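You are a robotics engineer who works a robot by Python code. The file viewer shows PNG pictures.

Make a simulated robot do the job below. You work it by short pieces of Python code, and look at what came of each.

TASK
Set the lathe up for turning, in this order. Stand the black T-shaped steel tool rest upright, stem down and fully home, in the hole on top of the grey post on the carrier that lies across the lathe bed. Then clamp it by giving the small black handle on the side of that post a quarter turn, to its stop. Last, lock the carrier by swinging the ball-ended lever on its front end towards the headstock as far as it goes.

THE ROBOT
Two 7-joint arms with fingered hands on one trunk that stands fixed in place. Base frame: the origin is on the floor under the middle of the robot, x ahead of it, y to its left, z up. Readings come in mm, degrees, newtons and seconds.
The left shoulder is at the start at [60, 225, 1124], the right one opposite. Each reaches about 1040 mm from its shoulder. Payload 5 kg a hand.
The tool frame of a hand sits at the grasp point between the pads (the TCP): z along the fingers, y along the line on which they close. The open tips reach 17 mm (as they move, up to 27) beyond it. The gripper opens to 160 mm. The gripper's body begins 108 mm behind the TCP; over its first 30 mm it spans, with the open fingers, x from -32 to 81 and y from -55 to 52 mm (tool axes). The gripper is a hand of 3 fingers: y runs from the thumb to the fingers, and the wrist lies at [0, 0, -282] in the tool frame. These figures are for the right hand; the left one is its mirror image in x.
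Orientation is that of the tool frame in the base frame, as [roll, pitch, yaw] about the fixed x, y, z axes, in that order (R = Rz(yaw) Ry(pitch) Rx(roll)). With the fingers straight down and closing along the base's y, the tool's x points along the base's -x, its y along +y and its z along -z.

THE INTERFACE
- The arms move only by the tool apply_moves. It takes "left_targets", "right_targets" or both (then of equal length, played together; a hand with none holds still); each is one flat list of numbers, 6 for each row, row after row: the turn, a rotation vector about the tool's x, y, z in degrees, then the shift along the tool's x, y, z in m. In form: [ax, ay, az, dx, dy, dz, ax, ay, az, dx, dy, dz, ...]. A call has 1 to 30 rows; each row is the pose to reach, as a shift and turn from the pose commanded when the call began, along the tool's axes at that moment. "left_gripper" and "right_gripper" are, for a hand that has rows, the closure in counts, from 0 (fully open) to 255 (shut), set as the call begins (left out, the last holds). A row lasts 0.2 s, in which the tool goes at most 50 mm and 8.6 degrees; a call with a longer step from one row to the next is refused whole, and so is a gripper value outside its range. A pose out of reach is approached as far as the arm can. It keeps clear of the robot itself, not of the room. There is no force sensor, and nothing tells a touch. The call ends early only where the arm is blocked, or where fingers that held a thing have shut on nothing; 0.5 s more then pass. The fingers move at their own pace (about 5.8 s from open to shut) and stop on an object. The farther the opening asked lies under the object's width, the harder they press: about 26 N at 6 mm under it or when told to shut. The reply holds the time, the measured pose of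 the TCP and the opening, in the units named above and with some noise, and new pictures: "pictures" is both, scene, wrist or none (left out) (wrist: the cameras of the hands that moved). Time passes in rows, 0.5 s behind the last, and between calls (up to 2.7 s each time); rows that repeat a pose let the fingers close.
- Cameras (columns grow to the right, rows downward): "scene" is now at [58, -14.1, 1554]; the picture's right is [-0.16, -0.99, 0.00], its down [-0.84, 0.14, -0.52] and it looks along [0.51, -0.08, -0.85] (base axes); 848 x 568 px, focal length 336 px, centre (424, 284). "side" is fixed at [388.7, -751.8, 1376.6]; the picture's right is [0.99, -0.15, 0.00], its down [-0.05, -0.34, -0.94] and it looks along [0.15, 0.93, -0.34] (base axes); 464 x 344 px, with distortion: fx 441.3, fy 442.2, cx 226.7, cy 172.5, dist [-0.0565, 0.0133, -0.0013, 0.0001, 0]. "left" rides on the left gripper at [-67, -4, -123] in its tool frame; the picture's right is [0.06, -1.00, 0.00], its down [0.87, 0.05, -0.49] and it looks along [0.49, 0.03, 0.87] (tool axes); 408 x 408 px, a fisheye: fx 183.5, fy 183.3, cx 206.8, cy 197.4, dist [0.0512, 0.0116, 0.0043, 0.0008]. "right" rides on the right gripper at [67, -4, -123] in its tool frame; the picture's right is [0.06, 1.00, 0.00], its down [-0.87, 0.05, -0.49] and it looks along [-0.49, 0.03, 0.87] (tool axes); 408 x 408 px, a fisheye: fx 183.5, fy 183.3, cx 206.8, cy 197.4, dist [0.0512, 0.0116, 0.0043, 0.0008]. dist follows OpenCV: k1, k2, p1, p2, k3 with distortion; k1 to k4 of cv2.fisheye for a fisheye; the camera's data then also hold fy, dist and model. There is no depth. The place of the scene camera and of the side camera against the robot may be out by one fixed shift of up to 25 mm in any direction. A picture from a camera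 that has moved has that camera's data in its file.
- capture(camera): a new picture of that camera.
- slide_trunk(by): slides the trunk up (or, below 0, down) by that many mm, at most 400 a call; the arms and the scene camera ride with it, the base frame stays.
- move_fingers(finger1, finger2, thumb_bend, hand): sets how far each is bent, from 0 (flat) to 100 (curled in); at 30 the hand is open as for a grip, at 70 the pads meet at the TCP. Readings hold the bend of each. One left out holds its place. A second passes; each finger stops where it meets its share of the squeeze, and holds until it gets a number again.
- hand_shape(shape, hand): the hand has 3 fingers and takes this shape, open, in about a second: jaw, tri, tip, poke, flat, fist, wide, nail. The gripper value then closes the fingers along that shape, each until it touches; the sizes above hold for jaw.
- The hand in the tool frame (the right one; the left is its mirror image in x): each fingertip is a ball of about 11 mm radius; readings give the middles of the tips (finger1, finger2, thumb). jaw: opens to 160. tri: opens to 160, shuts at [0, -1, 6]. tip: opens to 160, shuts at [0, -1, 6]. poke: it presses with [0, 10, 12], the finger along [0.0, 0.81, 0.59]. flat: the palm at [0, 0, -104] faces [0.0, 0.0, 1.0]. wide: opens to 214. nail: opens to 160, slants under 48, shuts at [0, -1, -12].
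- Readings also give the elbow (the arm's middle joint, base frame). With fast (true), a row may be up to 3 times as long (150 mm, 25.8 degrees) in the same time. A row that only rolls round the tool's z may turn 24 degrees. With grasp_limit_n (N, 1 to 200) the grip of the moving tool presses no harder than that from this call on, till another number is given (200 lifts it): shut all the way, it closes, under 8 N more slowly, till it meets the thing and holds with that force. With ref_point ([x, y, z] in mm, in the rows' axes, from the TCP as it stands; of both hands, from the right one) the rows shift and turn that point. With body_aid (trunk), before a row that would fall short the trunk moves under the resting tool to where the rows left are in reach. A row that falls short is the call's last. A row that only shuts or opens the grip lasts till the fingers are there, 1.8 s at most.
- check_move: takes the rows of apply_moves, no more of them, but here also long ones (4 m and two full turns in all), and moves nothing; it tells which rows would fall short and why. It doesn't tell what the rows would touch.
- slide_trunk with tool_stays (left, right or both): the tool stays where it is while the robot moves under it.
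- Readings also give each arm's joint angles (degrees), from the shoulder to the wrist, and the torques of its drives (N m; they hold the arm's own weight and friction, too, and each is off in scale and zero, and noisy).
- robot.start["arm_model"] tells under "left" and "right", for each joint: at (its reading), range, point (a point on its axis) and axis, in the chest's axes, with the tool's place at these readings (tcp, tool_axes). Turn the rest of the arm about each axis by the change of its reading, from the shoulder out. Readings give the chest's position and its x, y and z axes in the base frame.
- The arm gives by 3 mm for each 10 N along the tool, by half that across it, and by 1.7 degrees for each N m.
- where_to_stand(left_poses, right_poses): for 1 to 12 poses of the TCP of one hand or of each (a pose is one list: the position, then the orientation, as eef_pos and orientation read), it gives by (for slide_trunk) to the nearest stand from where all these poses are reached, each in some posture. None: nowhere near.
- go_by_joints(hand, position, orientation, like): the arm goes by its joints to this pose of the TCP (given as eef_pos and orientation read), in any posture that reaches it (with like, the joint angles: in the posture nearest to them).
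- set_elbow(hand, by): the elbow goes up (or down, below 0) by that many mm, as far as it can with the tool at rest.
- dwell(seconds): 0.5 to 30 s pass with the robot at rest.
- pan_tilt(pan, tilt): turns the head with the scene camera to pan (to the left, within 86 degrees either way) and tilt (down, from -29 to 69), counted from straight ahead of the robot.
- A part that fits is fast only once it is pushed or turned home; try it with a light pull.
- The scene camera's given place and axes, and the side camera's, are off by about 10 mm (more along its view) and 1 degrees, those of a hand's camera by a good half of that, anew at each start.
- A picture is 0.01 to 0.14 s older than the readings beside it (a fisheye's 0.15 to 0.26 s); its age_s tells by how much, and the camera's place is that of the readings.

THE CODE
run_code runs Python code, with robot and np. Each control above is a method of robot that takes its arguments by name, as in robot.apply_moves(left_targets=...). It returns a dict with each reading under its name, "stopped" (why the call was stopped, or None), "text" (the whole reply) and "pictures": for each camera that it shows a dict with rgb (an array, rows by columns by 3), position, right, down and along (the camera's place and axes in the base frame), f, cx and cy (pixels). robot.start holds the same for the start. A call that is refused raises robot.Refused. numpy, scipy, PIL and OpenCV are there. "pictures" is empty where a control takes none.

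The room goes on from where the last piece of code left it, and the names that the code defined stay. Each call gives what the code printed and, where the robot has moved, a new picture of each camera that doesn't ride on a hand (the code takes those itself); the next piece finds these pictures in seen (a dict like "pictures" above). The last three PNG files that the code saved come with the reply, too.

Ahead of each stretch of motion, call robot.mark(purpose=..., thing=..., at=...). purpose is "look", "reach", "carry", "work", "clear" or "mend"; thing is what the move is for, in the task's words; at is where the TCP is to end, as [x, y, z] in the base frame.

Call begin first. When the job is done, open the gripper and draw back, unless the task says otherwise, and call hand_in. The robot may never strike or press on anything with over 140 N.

Request:
begin()

```text
The code runs in /workdir/runs/start0.
t: 0.0
left_eef_pos: [478.3, 232.9, 1361.2]
left_orientation: [180.0, 0.0, -180.0]
left_opening: 159.8
left_shape: jaw
left_bend: [30.0, 30.0, 30.0]
left_fingertips: [[-15.0, 92.0, 5.9], [14.8, 90.6, 5.1], [0.3, -92.3, 5.3]]
left_joint angles: [-29.2, 10.5, -8.9, 69.3, -68.8, 135.8, 55.2]
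left_joint torques: [-5.55, -11.46, 3.54, -8.82, 0.07, 0.15, -0.01]
left_elbow: [161.4, 314.5, 1502.8]
right_eef_pos: [550.8, -154.8, 1306.1]
right_orientation: [179.9, 0.0, 179.9]
right_opening: 159.8
right_shape: jaw
right_bend: [30.0, 30.0, 30.0]
right_fingertips: [[14.7, 90.5, 7.2], [-14.7, 90.1, 7.4], [-0.6, -92.2, 4.7]]
right_joint angles: [-18.5, 22.3, 9.5, 65.4, -66.5, 126.6, -109.9]
right_joint torques: [-8.54, -16.33, 2.83, -5.24, -0.26, 0.0, 0.07]
right_elbow: [234.8, -283.8, 1480.1]
trunk travel left (down, up): [-512.0, 78.0]
chest position: [-0.5, 0.0, 1124.1]
chest axes: [[1.0, 0.0, -0.0001], [0.0, 1.0, 0.0], [0.0001, 0.0, 1.0]]
head pan, tilt: [-9.1, 58.7]
at 0 s; pictures: scene, side
```

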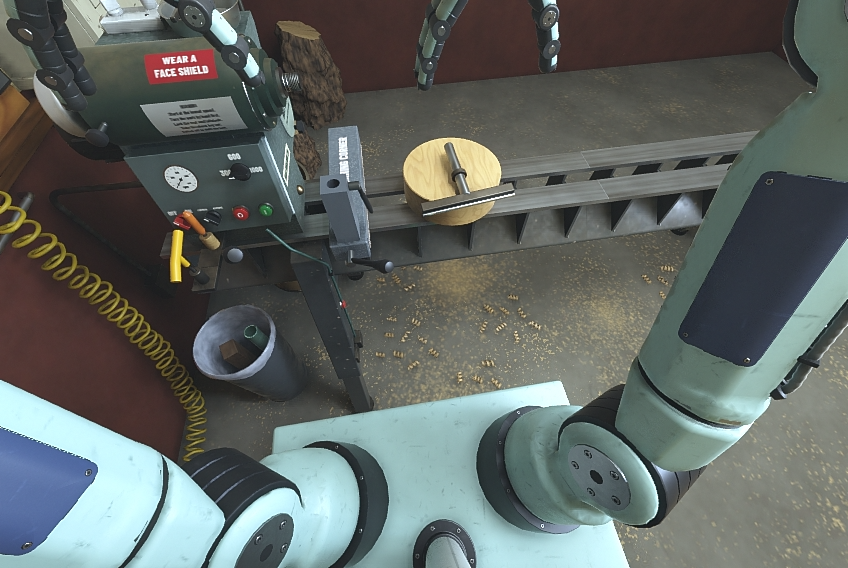

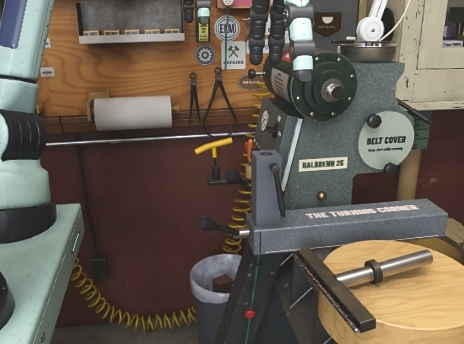

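```python
import cv2, json
from PIL import Image
print(robot.start.keys())
print(robot.start['arm_model'])
P={}
for c in ['scene','side','left','right']:
    r=robot.capture(camera=c)
    p=r['pictures'][c]; P[c]=p
    print(c,{k:v for k,v in p.items() if k!='rgb'})
def crop(p,box,s,name):
    im=Image.fromarray(p['rgb']).crop(box); im=im.resize((int(im.width*s),int(im.height*s)),Image.BICUBIC); im.save(name)
crop(P['scene'],(290,110,540,300),5,'a.png')
crop(P['side'],(180,120,464,344),4,'b.png')
Image.fromarray(np.hstack([P['left']['rgb'],P['right']['rgb']])).resize((1632,816),Image.BICUBIC).save('c.png')
```

```text
dict_keys(['stopped', 'text', 't', 'left_eef_pos', 'left_orientation', 'left_opening', 'left_shape', 'left_bend', 'left_fingertips', 'left_joint angles', 'left_joint torques', 'left_elbow', 'right_eef_pos', 'right_orientation', 'right_opening', 'right_shape', 'right_bend', 'right_fingertips', 'right_joint angles', 'right_joint torques', 'right_elbow', 'trunk travel left (down, up)', 'chest position', 'chest axes', 'head pan, tilt', 'pictures', 'arm_model'])
{'left': {'at': [-29.21, 10.54, -8.94, 69.25, -68.84, 135.8, 55.15], 'range': [[-129.0, 129.0], [-84.0, 118.0], [-147.0, 147.0], [2.0, 147.0], [-164.0, 164.0], [-164.0, 164.0], [-172.0, 172.0]], 'point': [[59.9, 166.2, -160.3], [59.9, 224.8, 0.1], [79.2, 255.3, 115.1], [160.0, 311.7, 381.2], [257.1, 296.2, 449.2], [478.2, 232.4, 518.4], [478.2, 232.4, 448.4]], 'axis': [[-0.0001, 0.3429, 0.9394], [0.488, 0.8199, -0.2993], [-0.1597, -0.2532, -0.9542], [0.3487, 0.8898, -0.2945], [-0.9202, 0.2654, -0.2877], [-0.4949, 0.7108, 0.5], [-0.0003, 0.0001, 1.0]], 'slides': [False, False, False, False, False, False, False], 'tcp': [478.3, 232.4, 236.6], 'tool_axes': [[-1.0, 0.0002, -0.0003], [0.0002, 1.0, -0.0001],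 [0.0003, -0.0001, -1.0]]}, 'right': {'at': [-18.53, 22.35, 9.46, 65.41, -66.51, 126.59, -109.87], 'range': [[-129.0, 129.0], [-84.0, 118.0], [-147.0, 147.0], [2.0, 147.0], [-164.0, 164.0], [-164.0, 164.0], [-172.0, 172.0]], 'point': [[59.9, -166.3, -160.3], [59.9, -224.8, 0.1], [103.4, -249.4, 109.8], [236.3, -285.4, 357.9], [336.5, -254.7, 415.7], [550.1, -155.5, 463.1], [550.1, -155.4, 393.1]], 'axis': [[0.0001, 0.3429, -0.9394], [-0.3178, 0.8907, 0.3251], [0.3605, -0.2037, 0.9103], [-0.4576, 0.8118, 0.3628], [0.8891, 0.413, 0.1974], [0.295, 0.8147, -0.4993], [0.0001, 0.001, -1.0]], 'slides': [False, False, False, False, False, False, False], 'tcp': [550.1, -155.2, 181.4], 'tool_axes': [[-1.0, 0.0007, -0.0001], [0.0007, 1.0, 0.001], [0.0001, 0.001, -1.0]]}}
scene {'position': array([  58. ,  -14.1, 1554. ]), 'right': array([-0.1582, -0.9874,  0.    ]), 'down': array([-0.8433,  0.1351, -0.5201]), 'along': array([ 0.5136, -0.0823, -0.8541]), 'f': 336.1, 'cx': 424.0, 'cy': 284.0, 'age_s': 0.033}
side {'position': array([ 388.7, -751.8, 1376.6]), 'right': array([ 0.988 , -0.1545,  0.    ]), 'down': array([-0.0525, -0.336 , -0.9404]), 'along': array([ 0.1453,  0.9291, -0.3401]), 'f': 441.3, 'cx': 226.7, 'cy': 172.5, 'fy': 442.2, 'dist': array([-0.0565,  0.0133, -0.0013,  0.0001,  0.    ]), 'model': 'radial', 'age_s': 0.107}
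left {'position': array([ 545.8,  229.5, 1483.4]), 'right': array([-6.24e-02, -9.98e-01, -2.00e-04]), 'down': array([-0.8691,  0.0542,  0.4915]), 'along': array([-0.4906,  0.0308, -0.8708]), 'f': 183.5, 'cx': 206.8, 'cy': 197.4, 'fy': 183.3, 'dist': array([0.0512, 0.0116, 0.0043, 0.0008]), 'model': 'fisheye', 'age_s': 0.186}
right {'position': array([ 483.3, -159.2, 1428. ]), 'right': array([-6.200e-02,  9.981e-01,  7.000e-04]), 'down': array([0.8687, 0.0537, 0.4925]), 'along': array([ 0.4915,  0.0311, -0.8704]), 'f': 183.5, 'cx': 206.8, 'cy': 197.4, 'fy': 183.3, 'dist': array([0.0512, 0.0116, 0.0043, 0.0008]), 'model': 'fisheye', 'age_s': 0.165}
at 0 s; pictures: a.png, b.png, c.png
```

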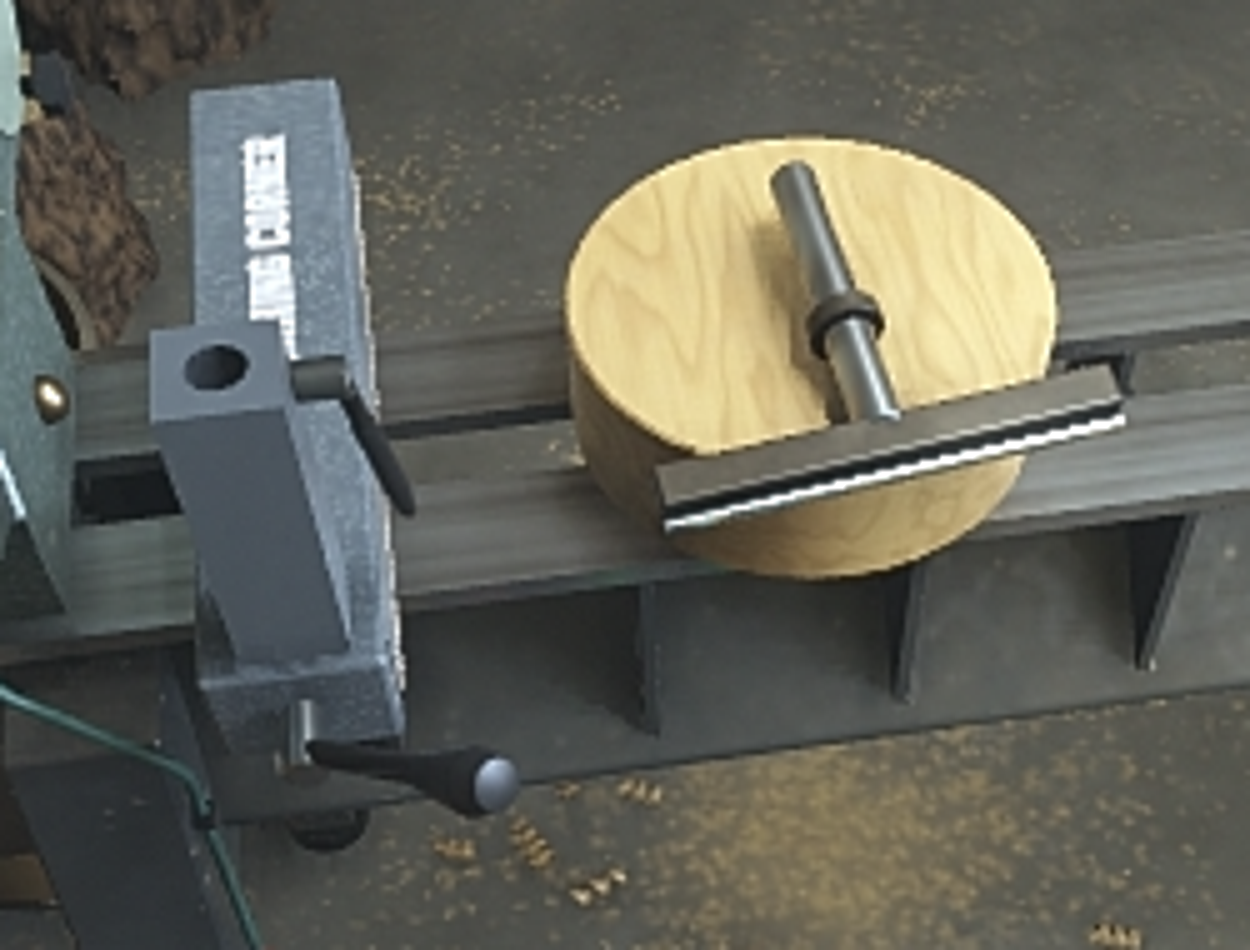

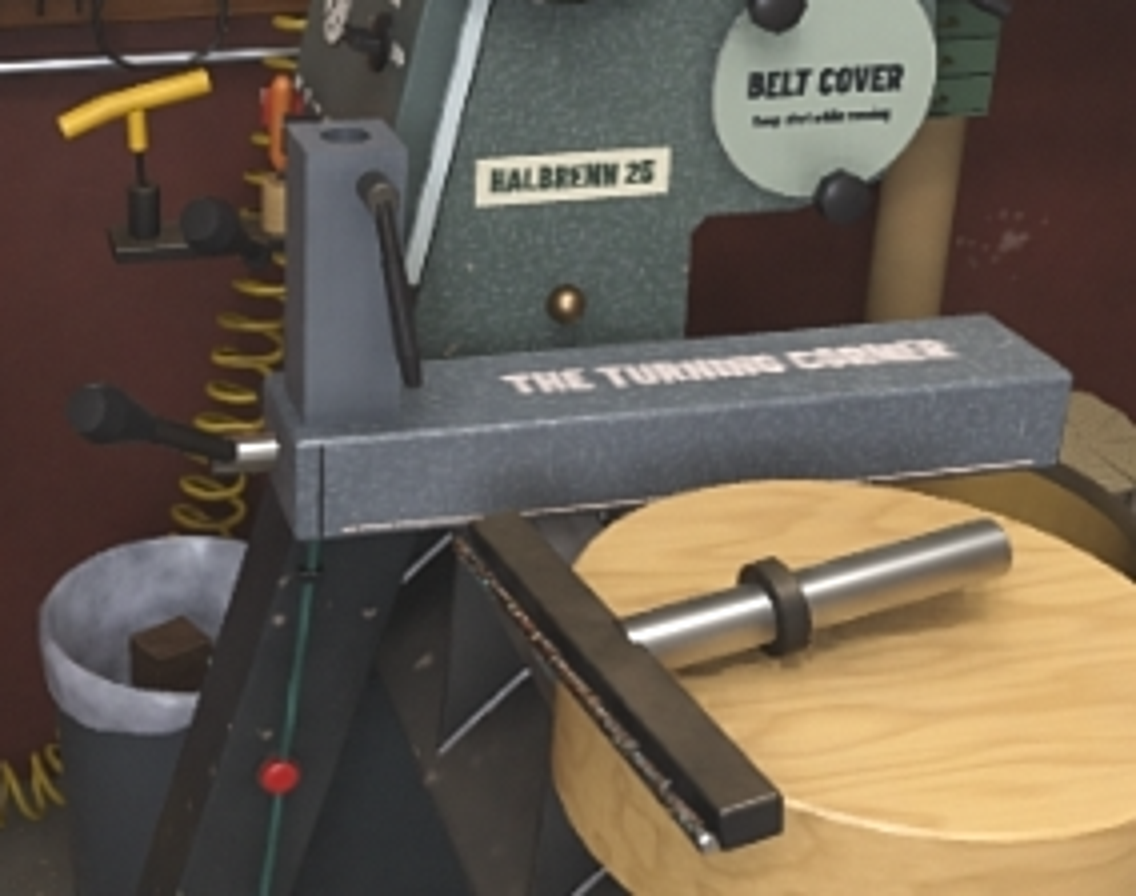

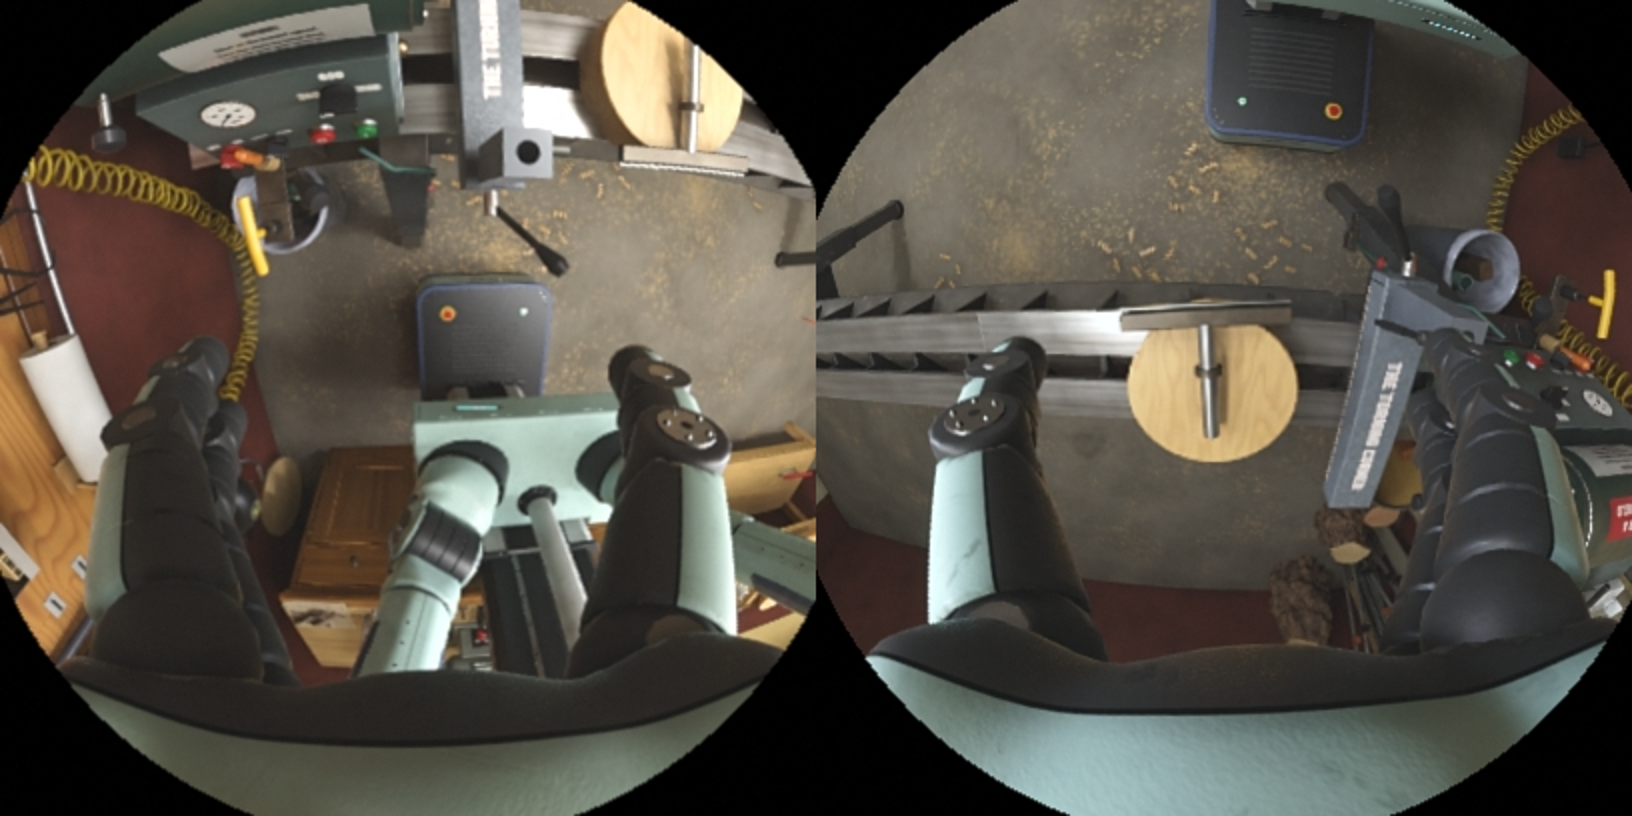

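```python
from scipy.spatial.transform import Rotation as Ro
from scipy.optimize import least_squares
from PIL import ImageDraw
np.set_printoptions(precision=2,suppress=True,linewidth=150)
def KR(p):
    K=np.array([[p['f'],0,p['cx']],[0,p.get('fy',p['f']),p['cy']],[0,0,1.]])
    R=np.array([p['right'],p['down'],p['along']],float)
    u,s,vt=np.linalg.svd(R); R=u@vt
    return K,R
def ray(p,uv):
    K,R=KR(p); a=np.array(uv,float).reshape(-1,1,2)
    m=p.get('model')
    if m=='fisheye': n=cv2.fisheye.undistortPoints(a,K,np.array(p['dist'],float))
    elif m=='radial': n=cv2.undistortPoints(a,K,np.array(p['dist'],float))
    else: n=cv2.undistortPoints(a,K,None)
    n=n.reshape(2); d=R.T@np.array([n[0],n[1],1]); return np.array(p['position'],float),d/np.linalg.norm(d)
def proj(p,X):
    K,R=KR(p); X=np.atleast_2d(np.array(X,float)); c=(X-p['position'])@R.T
    m=p.get('model')
    if m=='fisheye':
        r=np.hypot(c[:,0],c[:,1]); th=np.arctan2(r,c[:,2]); k=p['dist']
        td=th*(1+k[0]*th**2+k[1]*th**4+k[2]*th**6+k[3]*th**8)
        uv=np.stack([K[0,0]*td*c[:,0]/r+K[0,2],K[1,1]*td*c[:,1]/r+K[1,2]],1)
    else:
        uv,_=cv2.projectPoints(c.reshape(-1,1,3),np.zeros(3),np.zeros(3),K,np.array(p['dist'],float) if m=='radial' else None); uv=uv.reshape(-1,2)
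    return uv
def tri(obs):
    A=np.zeros((3,3));b=np.zeros(3)
    for p,uv in obs:
        o,d=ray(p,uv); M=np.eye(3)-np.outer(d,d); A+=M; b+=M@o
    X=np.linalg.solve(A,b)
    return X,[round(float(np.linalg.norm(np.cross(X-ray(p,uv)[0],ray(p,uv)[1]))),1) for p,uv in obs]
def onplane(p,uv,ax,val):
    o,d=ray(p,uv); return o+d*(val-o[ax])/d[ax]
def gcrop(p,box,s,name=None,step=10,pts=None,gamma=1.0,lines=None):
    a=p['rgb']
    if gamma!=1: a=(255*(a/255.)**gamma).astype(np.uint8)
    im=Image.fromarray(a).crop(box); im=im.resize((int(im.width*s),int(im.height*s)),Image.BICUBIC)
    d=ImageDraw.Draw(im)
    f=lambda u,v:((u+.5-box[0])*s,(v+.5-box[1])*s)
    for u in range((box[0]//step+1)*step,box[2],step):
        x=f(u,0)[0]; d.line([(x,0),(x,8)],fill=(255,255,0)); d.text((x+2,8),str(u),fill=(255,255,0))
        for v in range((box[1]//step+1)*step,box[3],step):
            y=f(0,v)[1]; d.point([(x,y),(x+1,y),(x,y+1),(x+1,y+1)],fill=(0,255,255))
    for v in range((box[1]//step+1)*step,box[3],step):
        y=f(0,v)[1]; d.line([(0,y),(8,y)],fill=(255,255,0)); d.text((10,y-4),str(v),fill=(255,255,0))
    if pts is not None:
        for u,v in proj(p,pts):
            x,y=f(u,v); d.ellipse([x-2,y-2,x+2,y+2],fill=(255,0,0))
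    if lines is not None:
        for L in lines:
            d.line([f(u,v) for u,v in proj(p,L)],fill=(255,0,0),width=1)
    if name: im.save(name)
    return im
gcrop(P['left'],(220,0,390,150),7,'a.png')
gcrop(P['right'],(140,80,350,260),6,'b.png')
gcrop(P['scene'],(310,120,530,285),6,'c.png')
```

```text
at 0 s; pictures: a.png, b.png, c.png
```

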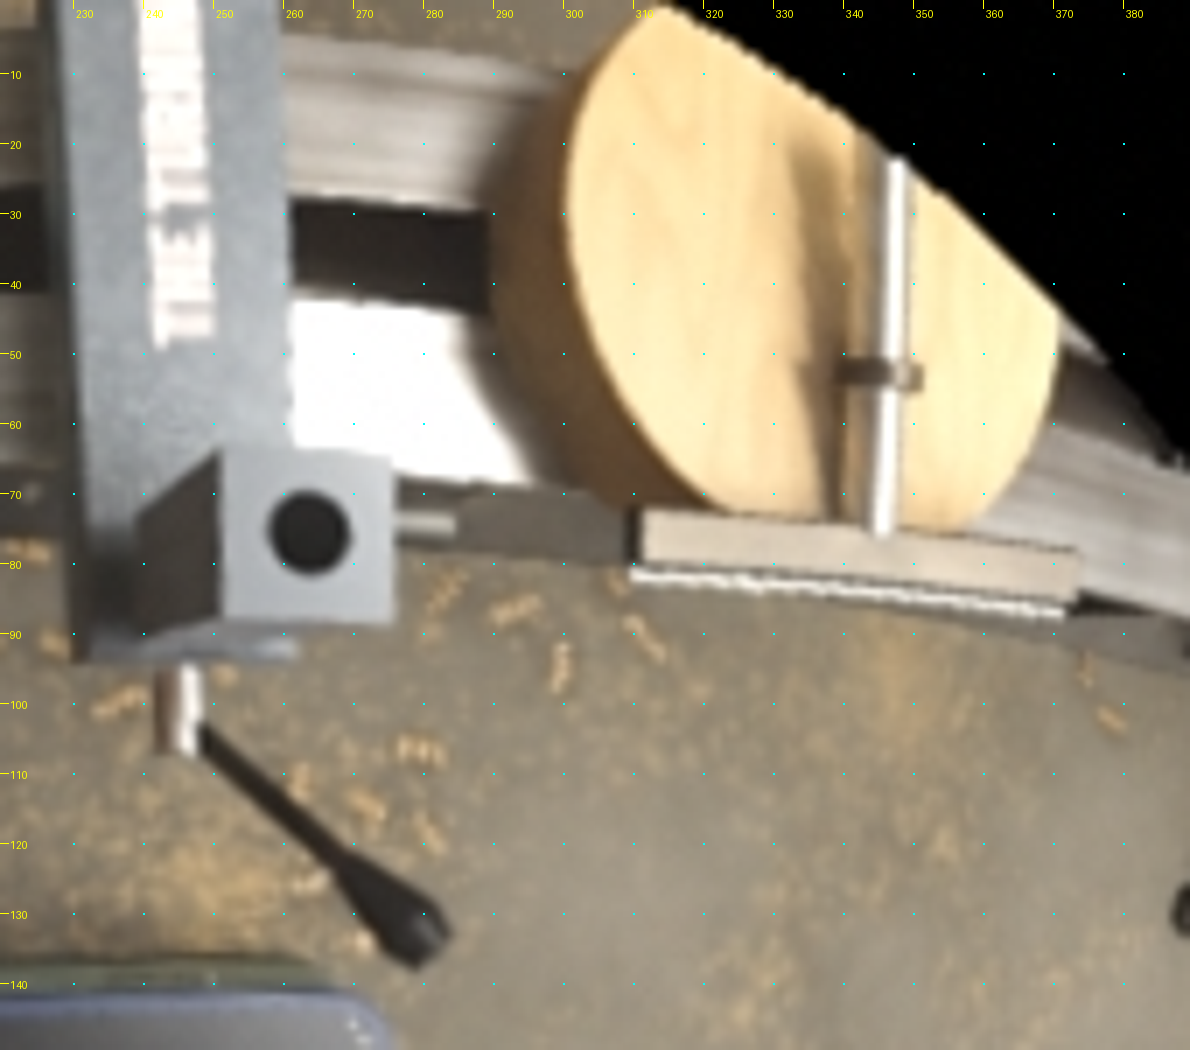

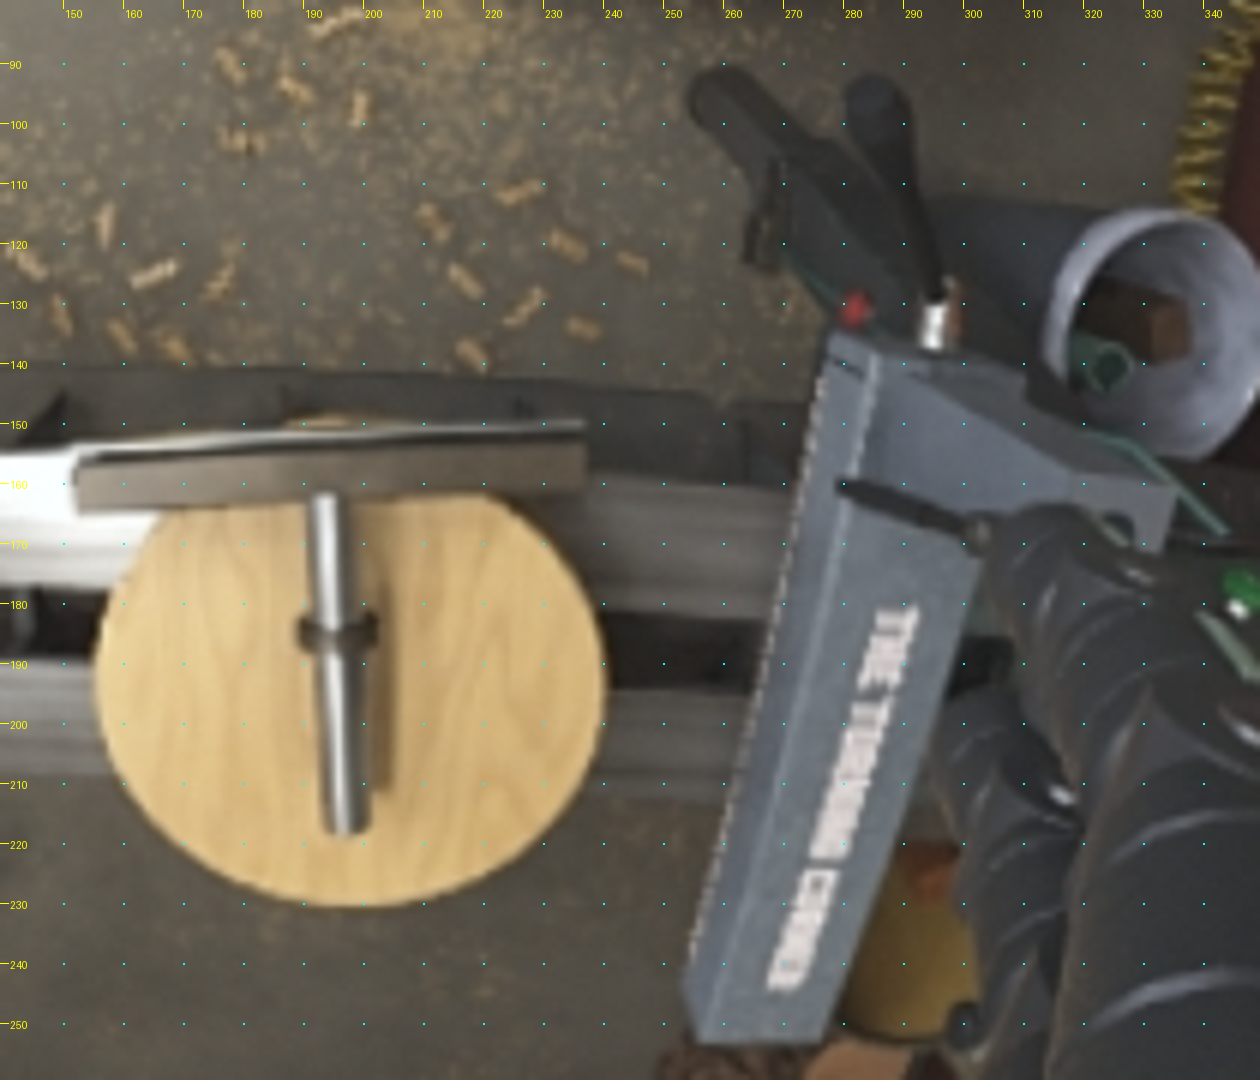

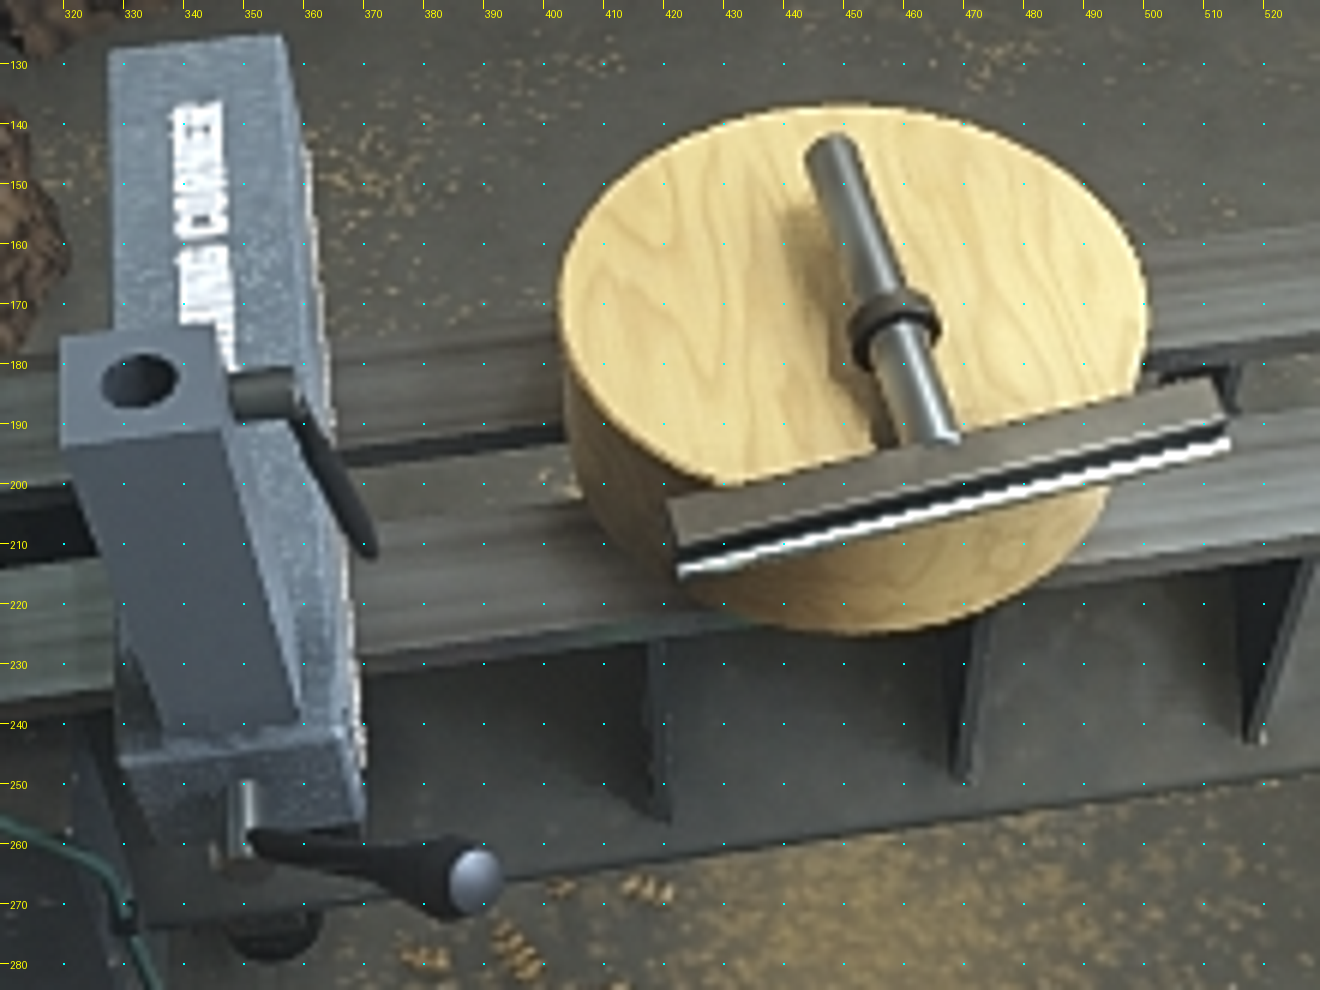

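```python
def avgcap(c,n=6):
    ps=[robot.capture(camera=c)['pictures'][c] for _ in range(n)]
    p=dict(ps[-1]); p['rgb']=np.mean([q['rgb'] for q in ps],0).round().astype(np.uint8)
    for k in ['position','right','down','along']: p[k]=np.mean([q[k] for q in ps],0)
    return p
for c in P: P[c]=avgcap(c)
gcrop(P['side'],(190,140,330,270),9,'a.png',gamma=0.7)
gcrop(P['side'],(280,190,464,344),7,'b.png',gamma=0.7)
print(robot.capture(camera='side')['text'])
```

```text
taken
at 0 s; pictures: a.png, b.png
```

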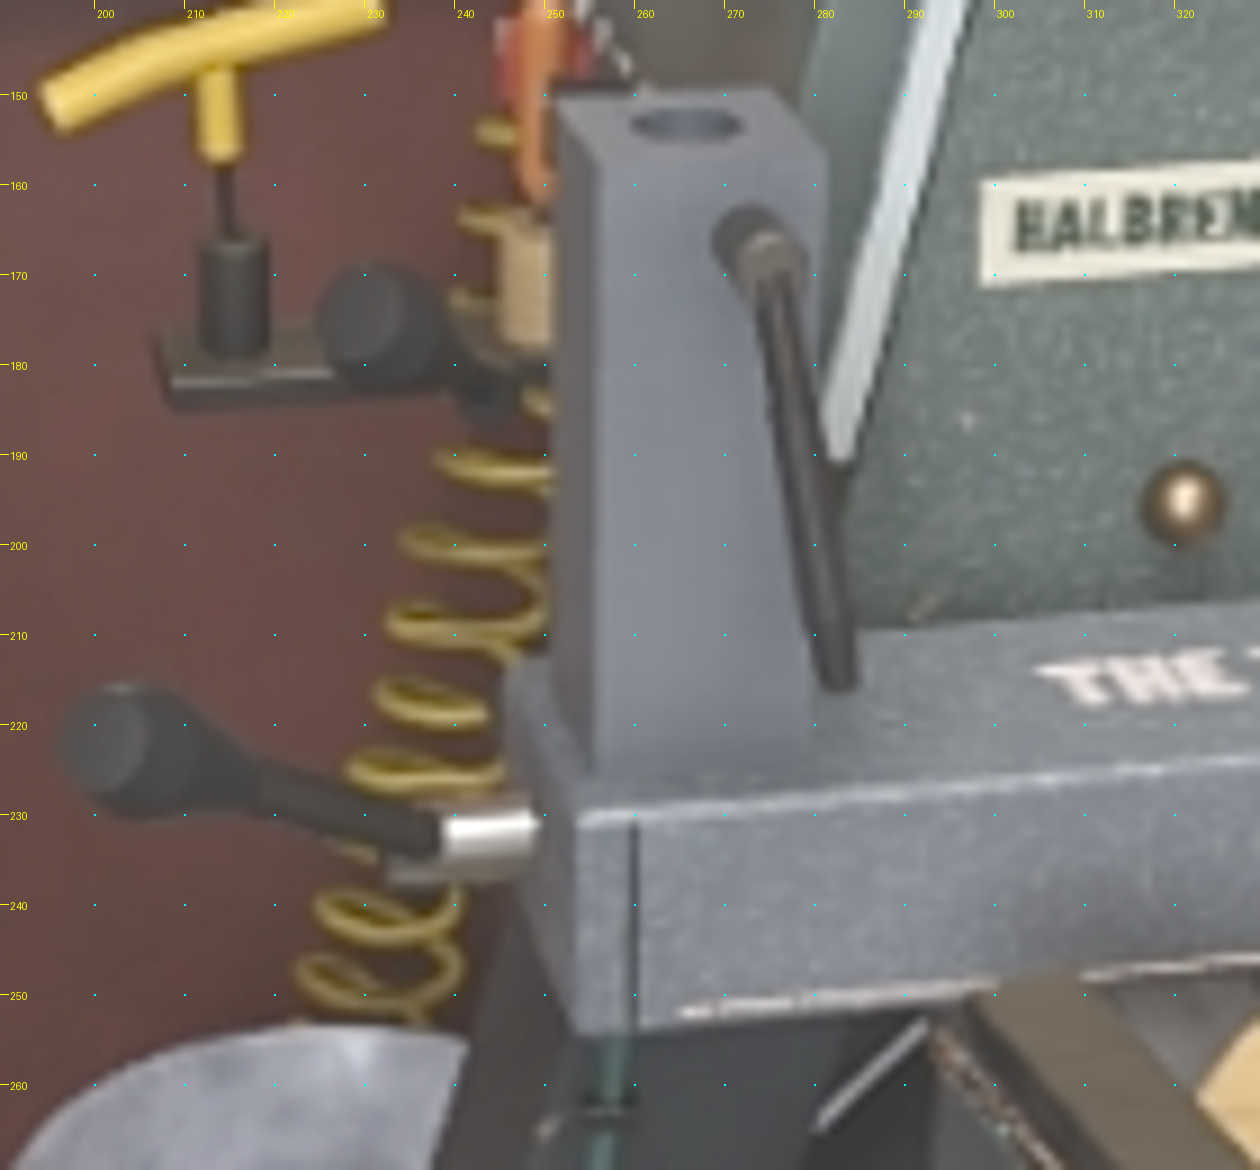

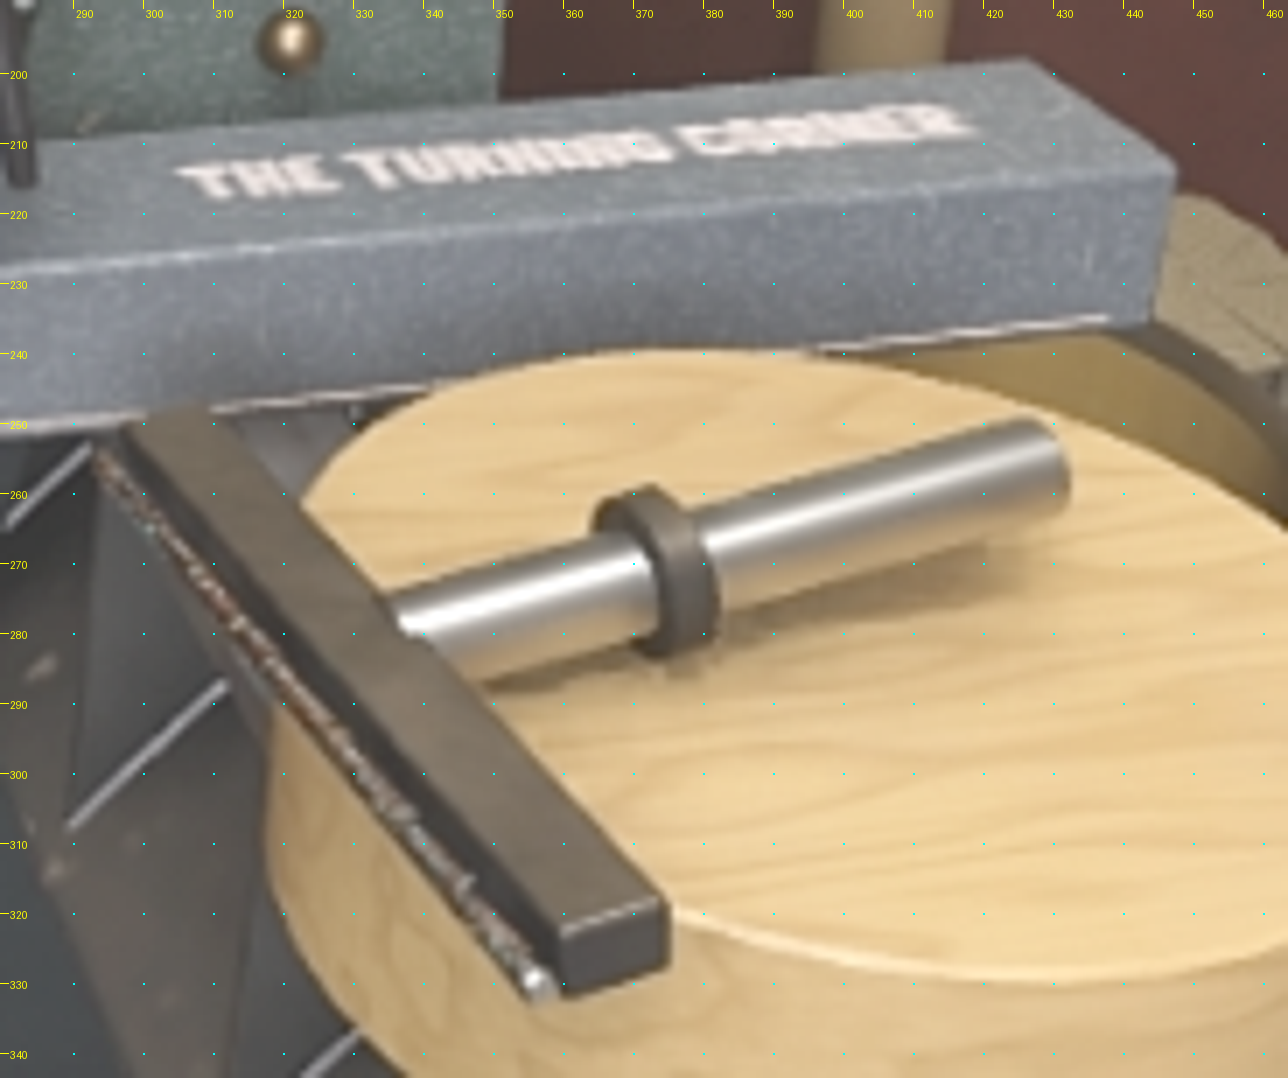

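```python
OBS={
'pBL':{'scene':(319.3,175.5),'side':(275,149.2),'left':(251,63.5)},
'pBR':{'scene':(345,173.5),'side':(281.3,156.3),'left':(275.6,65)},
'pFR':{'scene':(346.7,191),'side':(256,157.5),'left':(276,88.5),'right':(317,158.7)},
'pFL':{'scene':(319.5,193.5),'side':(251,150.3),'left':(251.2,88),'right':(335.5,160.5)},
'hole':{'scene':(332.7,182.8),'side':(265.7,153.3),'left':(263.7,75.6)},
'cBL':{'scene':(327.5,127.5),'side':(426,198),'right':(276.5,253)},
'cBR':{'scene':(356.3,125.3),'side':(447.3,213.3),'right':(256,253)},
'cFR':{'scene':(365.5,243),'side':(253.7,230.5),'left':(262,92.5),'right':(285,138.5)},
'bLB':{'scene':(420.7,202.3),'side':(308,247.5),'left':(311.3,72.3),'right':(237,160.7)},
'bLF':{'scene':(422,210.5),'side':(297.5,249.5),'left':(311.3,79.3),'right':(236.8,153.3)},
'bRB':{'scene':(511,182.2),'side':(373.5,317.7),'left':(374,78),'right':(152.5,165)},
'bRF':{'scene':(513.5,189.5),'side':(359.5,322.5),'left':(373.5,85),'right':(152.3,157.5)},
'collar':{'scene':(458.5,174),'side':(373,271),'left':(345.2,53),'right':(195.5,185)},
'stemend':{'scene':(447.7,145.3),'side':(428,256),'right':(197,217.3)},
'ball':{'scene':(386,265.7),'side':(205.5,223),'left':(277.8,131.8),'right':(285.7,97.5)},
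'htip':{'scene':(371,211),'side':(282.7,215.5),'right':(279.5,160.3)},
'lhub':{'scene':(349,260),'side':(237,233.3),'left':(245,102),'right':(296,128.5)},
'hhub':{'scene':(358.5,185),'side':(275,169),'left':(284.5,74.5)},
}
CAMOF={'scene':'scene','side':'side','left':'left','right':'right'}
CN=['scene','side','left','right']
def corr(p,d):
    K,R=KR(p); q=dict(p)
    q['position']=np.array(p['position'])+R.T@d[:3]
    R2=Ro.from_rotvec(np.radians(d[3:])).as_matrix()@R
    q['right'],q['down'],q['along']=R2; return q
KNOWN=[]
def ba(verbose=True):
    names=list(OBS); X0=[tri([(P[c],uv) for c,uv in OBS[n].items()])[0] for n in names]
    def res(v):
        D={c:v[6*i:6*i+6] for i,c in enumerate(CN)}; X=dict(zip(names,v[24:].reshape(-1,3)))
        Q={k:corr(P[k],D[CAMOF[k]]) for k in CAMOF}; r=[]
        for n in names:
            for c,uv in OBS[n].items(): r+=list((proj(Q[c],X[n])[0]-uv)/0.6)
        for c,Xk,uv,s in KNOWN: r+=list((proj(Q[c],Xk)[0]-uv)/s)
        for c in CN:
            s=(14,0.8) if c in('scene','side') else (3.5,0.45)
            r+=list(D[c][:3]/s[0])+list(D[c][3:]/s[1])
        for n in ['pBL','pBR','pFR','pFL']: r.append((X[n][2]-X['hole'][2])/0.3)
        for n in ['cBL','cBR']: r.append((X[n][2]-X['cFR'][2])/0.7)
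        return np.array(r)
    s=least_squares(res,np.r_[np.zeros(24),np.ravel(X0)],loss='soft_l1')
    v=s.x; D={c:v[6*i:6*i+6] for i,c in enumerate(CN)}; X=dict(zip(names,v[24:].reshape(-1,3)))
    sd=np.sqrt(np.diag(np.linalg.inv(s.jac.T@s.jac)))[24:].reshape(-1,3)
    if verbose:
        for c in CN: print(c,D[c])
        for i,n in enumerate(names): print(n,X[n],sd[i],{c:round(float(np.linalg.norm(proj(corr(P[c],D[CAMOF[c]]),X[n])[0]-uv)),1) for c,uv in OBS[n].items()})
        for c,Xk,uv,_ in KNOWN: print('known',c,proj(corr(P[c],D[CAMOF[c]]),Xk)[0]-uv)
    return D,X
D,X=ba()
def pose(r,h):
    return np.array(r[h+'_eef_pos'],float),Ro.from_euler('xyz',r[h+'_orientation'],degrees=True).as_matrix()
def tips(r,h):
    p,R=pose(r,h); return p+np.array(r[h+'_fingertips'])@R.T
T=np.vstack([tips(robot.start,'left'),tips(robot.start,'right')]); print(T)
gcrop(corr(P['scene'],D['scene']),(0,0,600,140),3,'a.png',step=20,pts=T,gamma=0.7)
gcrop(corr(P['side'],D['side']),(180,0,380,120),7,'b.png',pts=T,gamma=0.7)
im1=gcrop(corr(P['left'],D['left']),(40,140,380,260),4,pts=T[:3],gamma=0.7);im2=gcrop(corr(P['right'],D['right']),(40,140,380,260),4,pts=T[3:],gamma=0.7)
Image.fromarray(np.vstack([im1,im2])).save('c.png')
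```

```text
scene [-17.19   6.15  -0.14   0.34   0.57   0.21]
side [-7.49  2.5   7.52  0.94  0.15 -0.43]
left [ 0.06  0.58 -0.4   0.4  -0.12  0.34]
right [-1.19  0.61  0.53  0.24  0.24 -0.28]
pBL [ 622.38  135.88 1080.37] [4.02 3.69 5.75] {'scene': 0.1, 'side': 0.5, 'left': 0.5}
pBR [ 621.51   83.85 1080.39] [3.95 3.6  5.74] {'scene': 0.4, 'side': 0.6, 'left': 0.3}
pFR [ 570.54   82.68 1080.44] [3.61 3.52 5.73] {'scene': 0.4, 'side': 0.8, 'left': 0.2, 'right': 0.9}
pFL [ 570.31  135.58 1080.38] [3.62 3.71 5.74] {'scene': 0.4, 'side': 0.1, 'left': 0.5, 'right': 0.1}
hole [ 596.7   109.51 1080.4 ] [3.78 3.6  5.73] {'scene': 0.2, 'side': 0.2, 'left': 0.1}
cBL [1021.72  158.38  922.89] [9.39 6.13 7.79] {'scene': 0.4, 'side': 0.1, 'right': 0.4}
cBR [1020.78   70.21  922.79] [9.34 5.56 7.78] {'scene': 0.2, 'side': 0.2, 'right': 0.2}
cFR [564.52  69.45 922.79] [4.09 4.17 7.75] {'scene': 1.0, 'side': 0.1, 'left': 0.9, 'right': 0.3}
bLB [635.01 -71.6  956.52] [4.37 4.26 7.21] {'scene': 1.1, 'side': 0.2, 'left': 0.3, 'right': 0.4}
bLF [614.5  -72.68 954.24] [4.23 4.22 7.19] {'scene': 0.3, 'side': 0.2, 'left': 0.1, 'right': 0.2}
bRB [ 651.57 -296.65  974.8 ] [4.79 5.74 7.23] {'scene': 0.4, 'side': 0.1, 'left': 0.3, 'right': 0.2}
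bRF [ 630.82 -298.24  971.21] [4.64 5.76 7.29] {'scene': 0.1, 'side': 0.1, 'left': 0.5, 'right': 0.7}
collar [ 708.6  -179.59  967.  ] [5.1  4.86 7.18] {'scene': 0.3, 'side': 0.1, 'left': 0.4, 'right': 0.1}
stemend [ 810.88 -170.93  978.14] [6.31 5.03 7.15] {'scene': 0.4, 'side': 0.1, 'right': 0.4}
ball [456.66  28.88 971.03] [3.81 4.28 6.95] {'scene': 1.0, 'side': 0.6, 'left': 1.0, 'right': 1.3}
htip [620.22  47.12 964.67] [4.3  4.1  7.12] {'scene': 0.3, 'side': 0.1, 'right': 0.2}
lhub [536.73 113.84 895.28] [4.23 4.29 8.14] {'scene': 1.0, 'side': 0.3, 'left': 0.3, 'right': 1.2}
hhub [ 603.63   59.47 1063.17] [3.89 3.9  6.03] {'scene': 0.8, 'side': 0.0, 'left': 1.3}
[[ 493.3   324.9  1355.3 ]
 [ 463.5   323.5  1356.1 ]
 [ 478.    140.6  1355.9 ]
 [ 536.26  -64.26 1299.06]
 [ 565.66  -64.71 1298.86]
 [ 551.24 -246.99 1301.24]]
at 0 s; pictures: a.png, b.png, c.png
```

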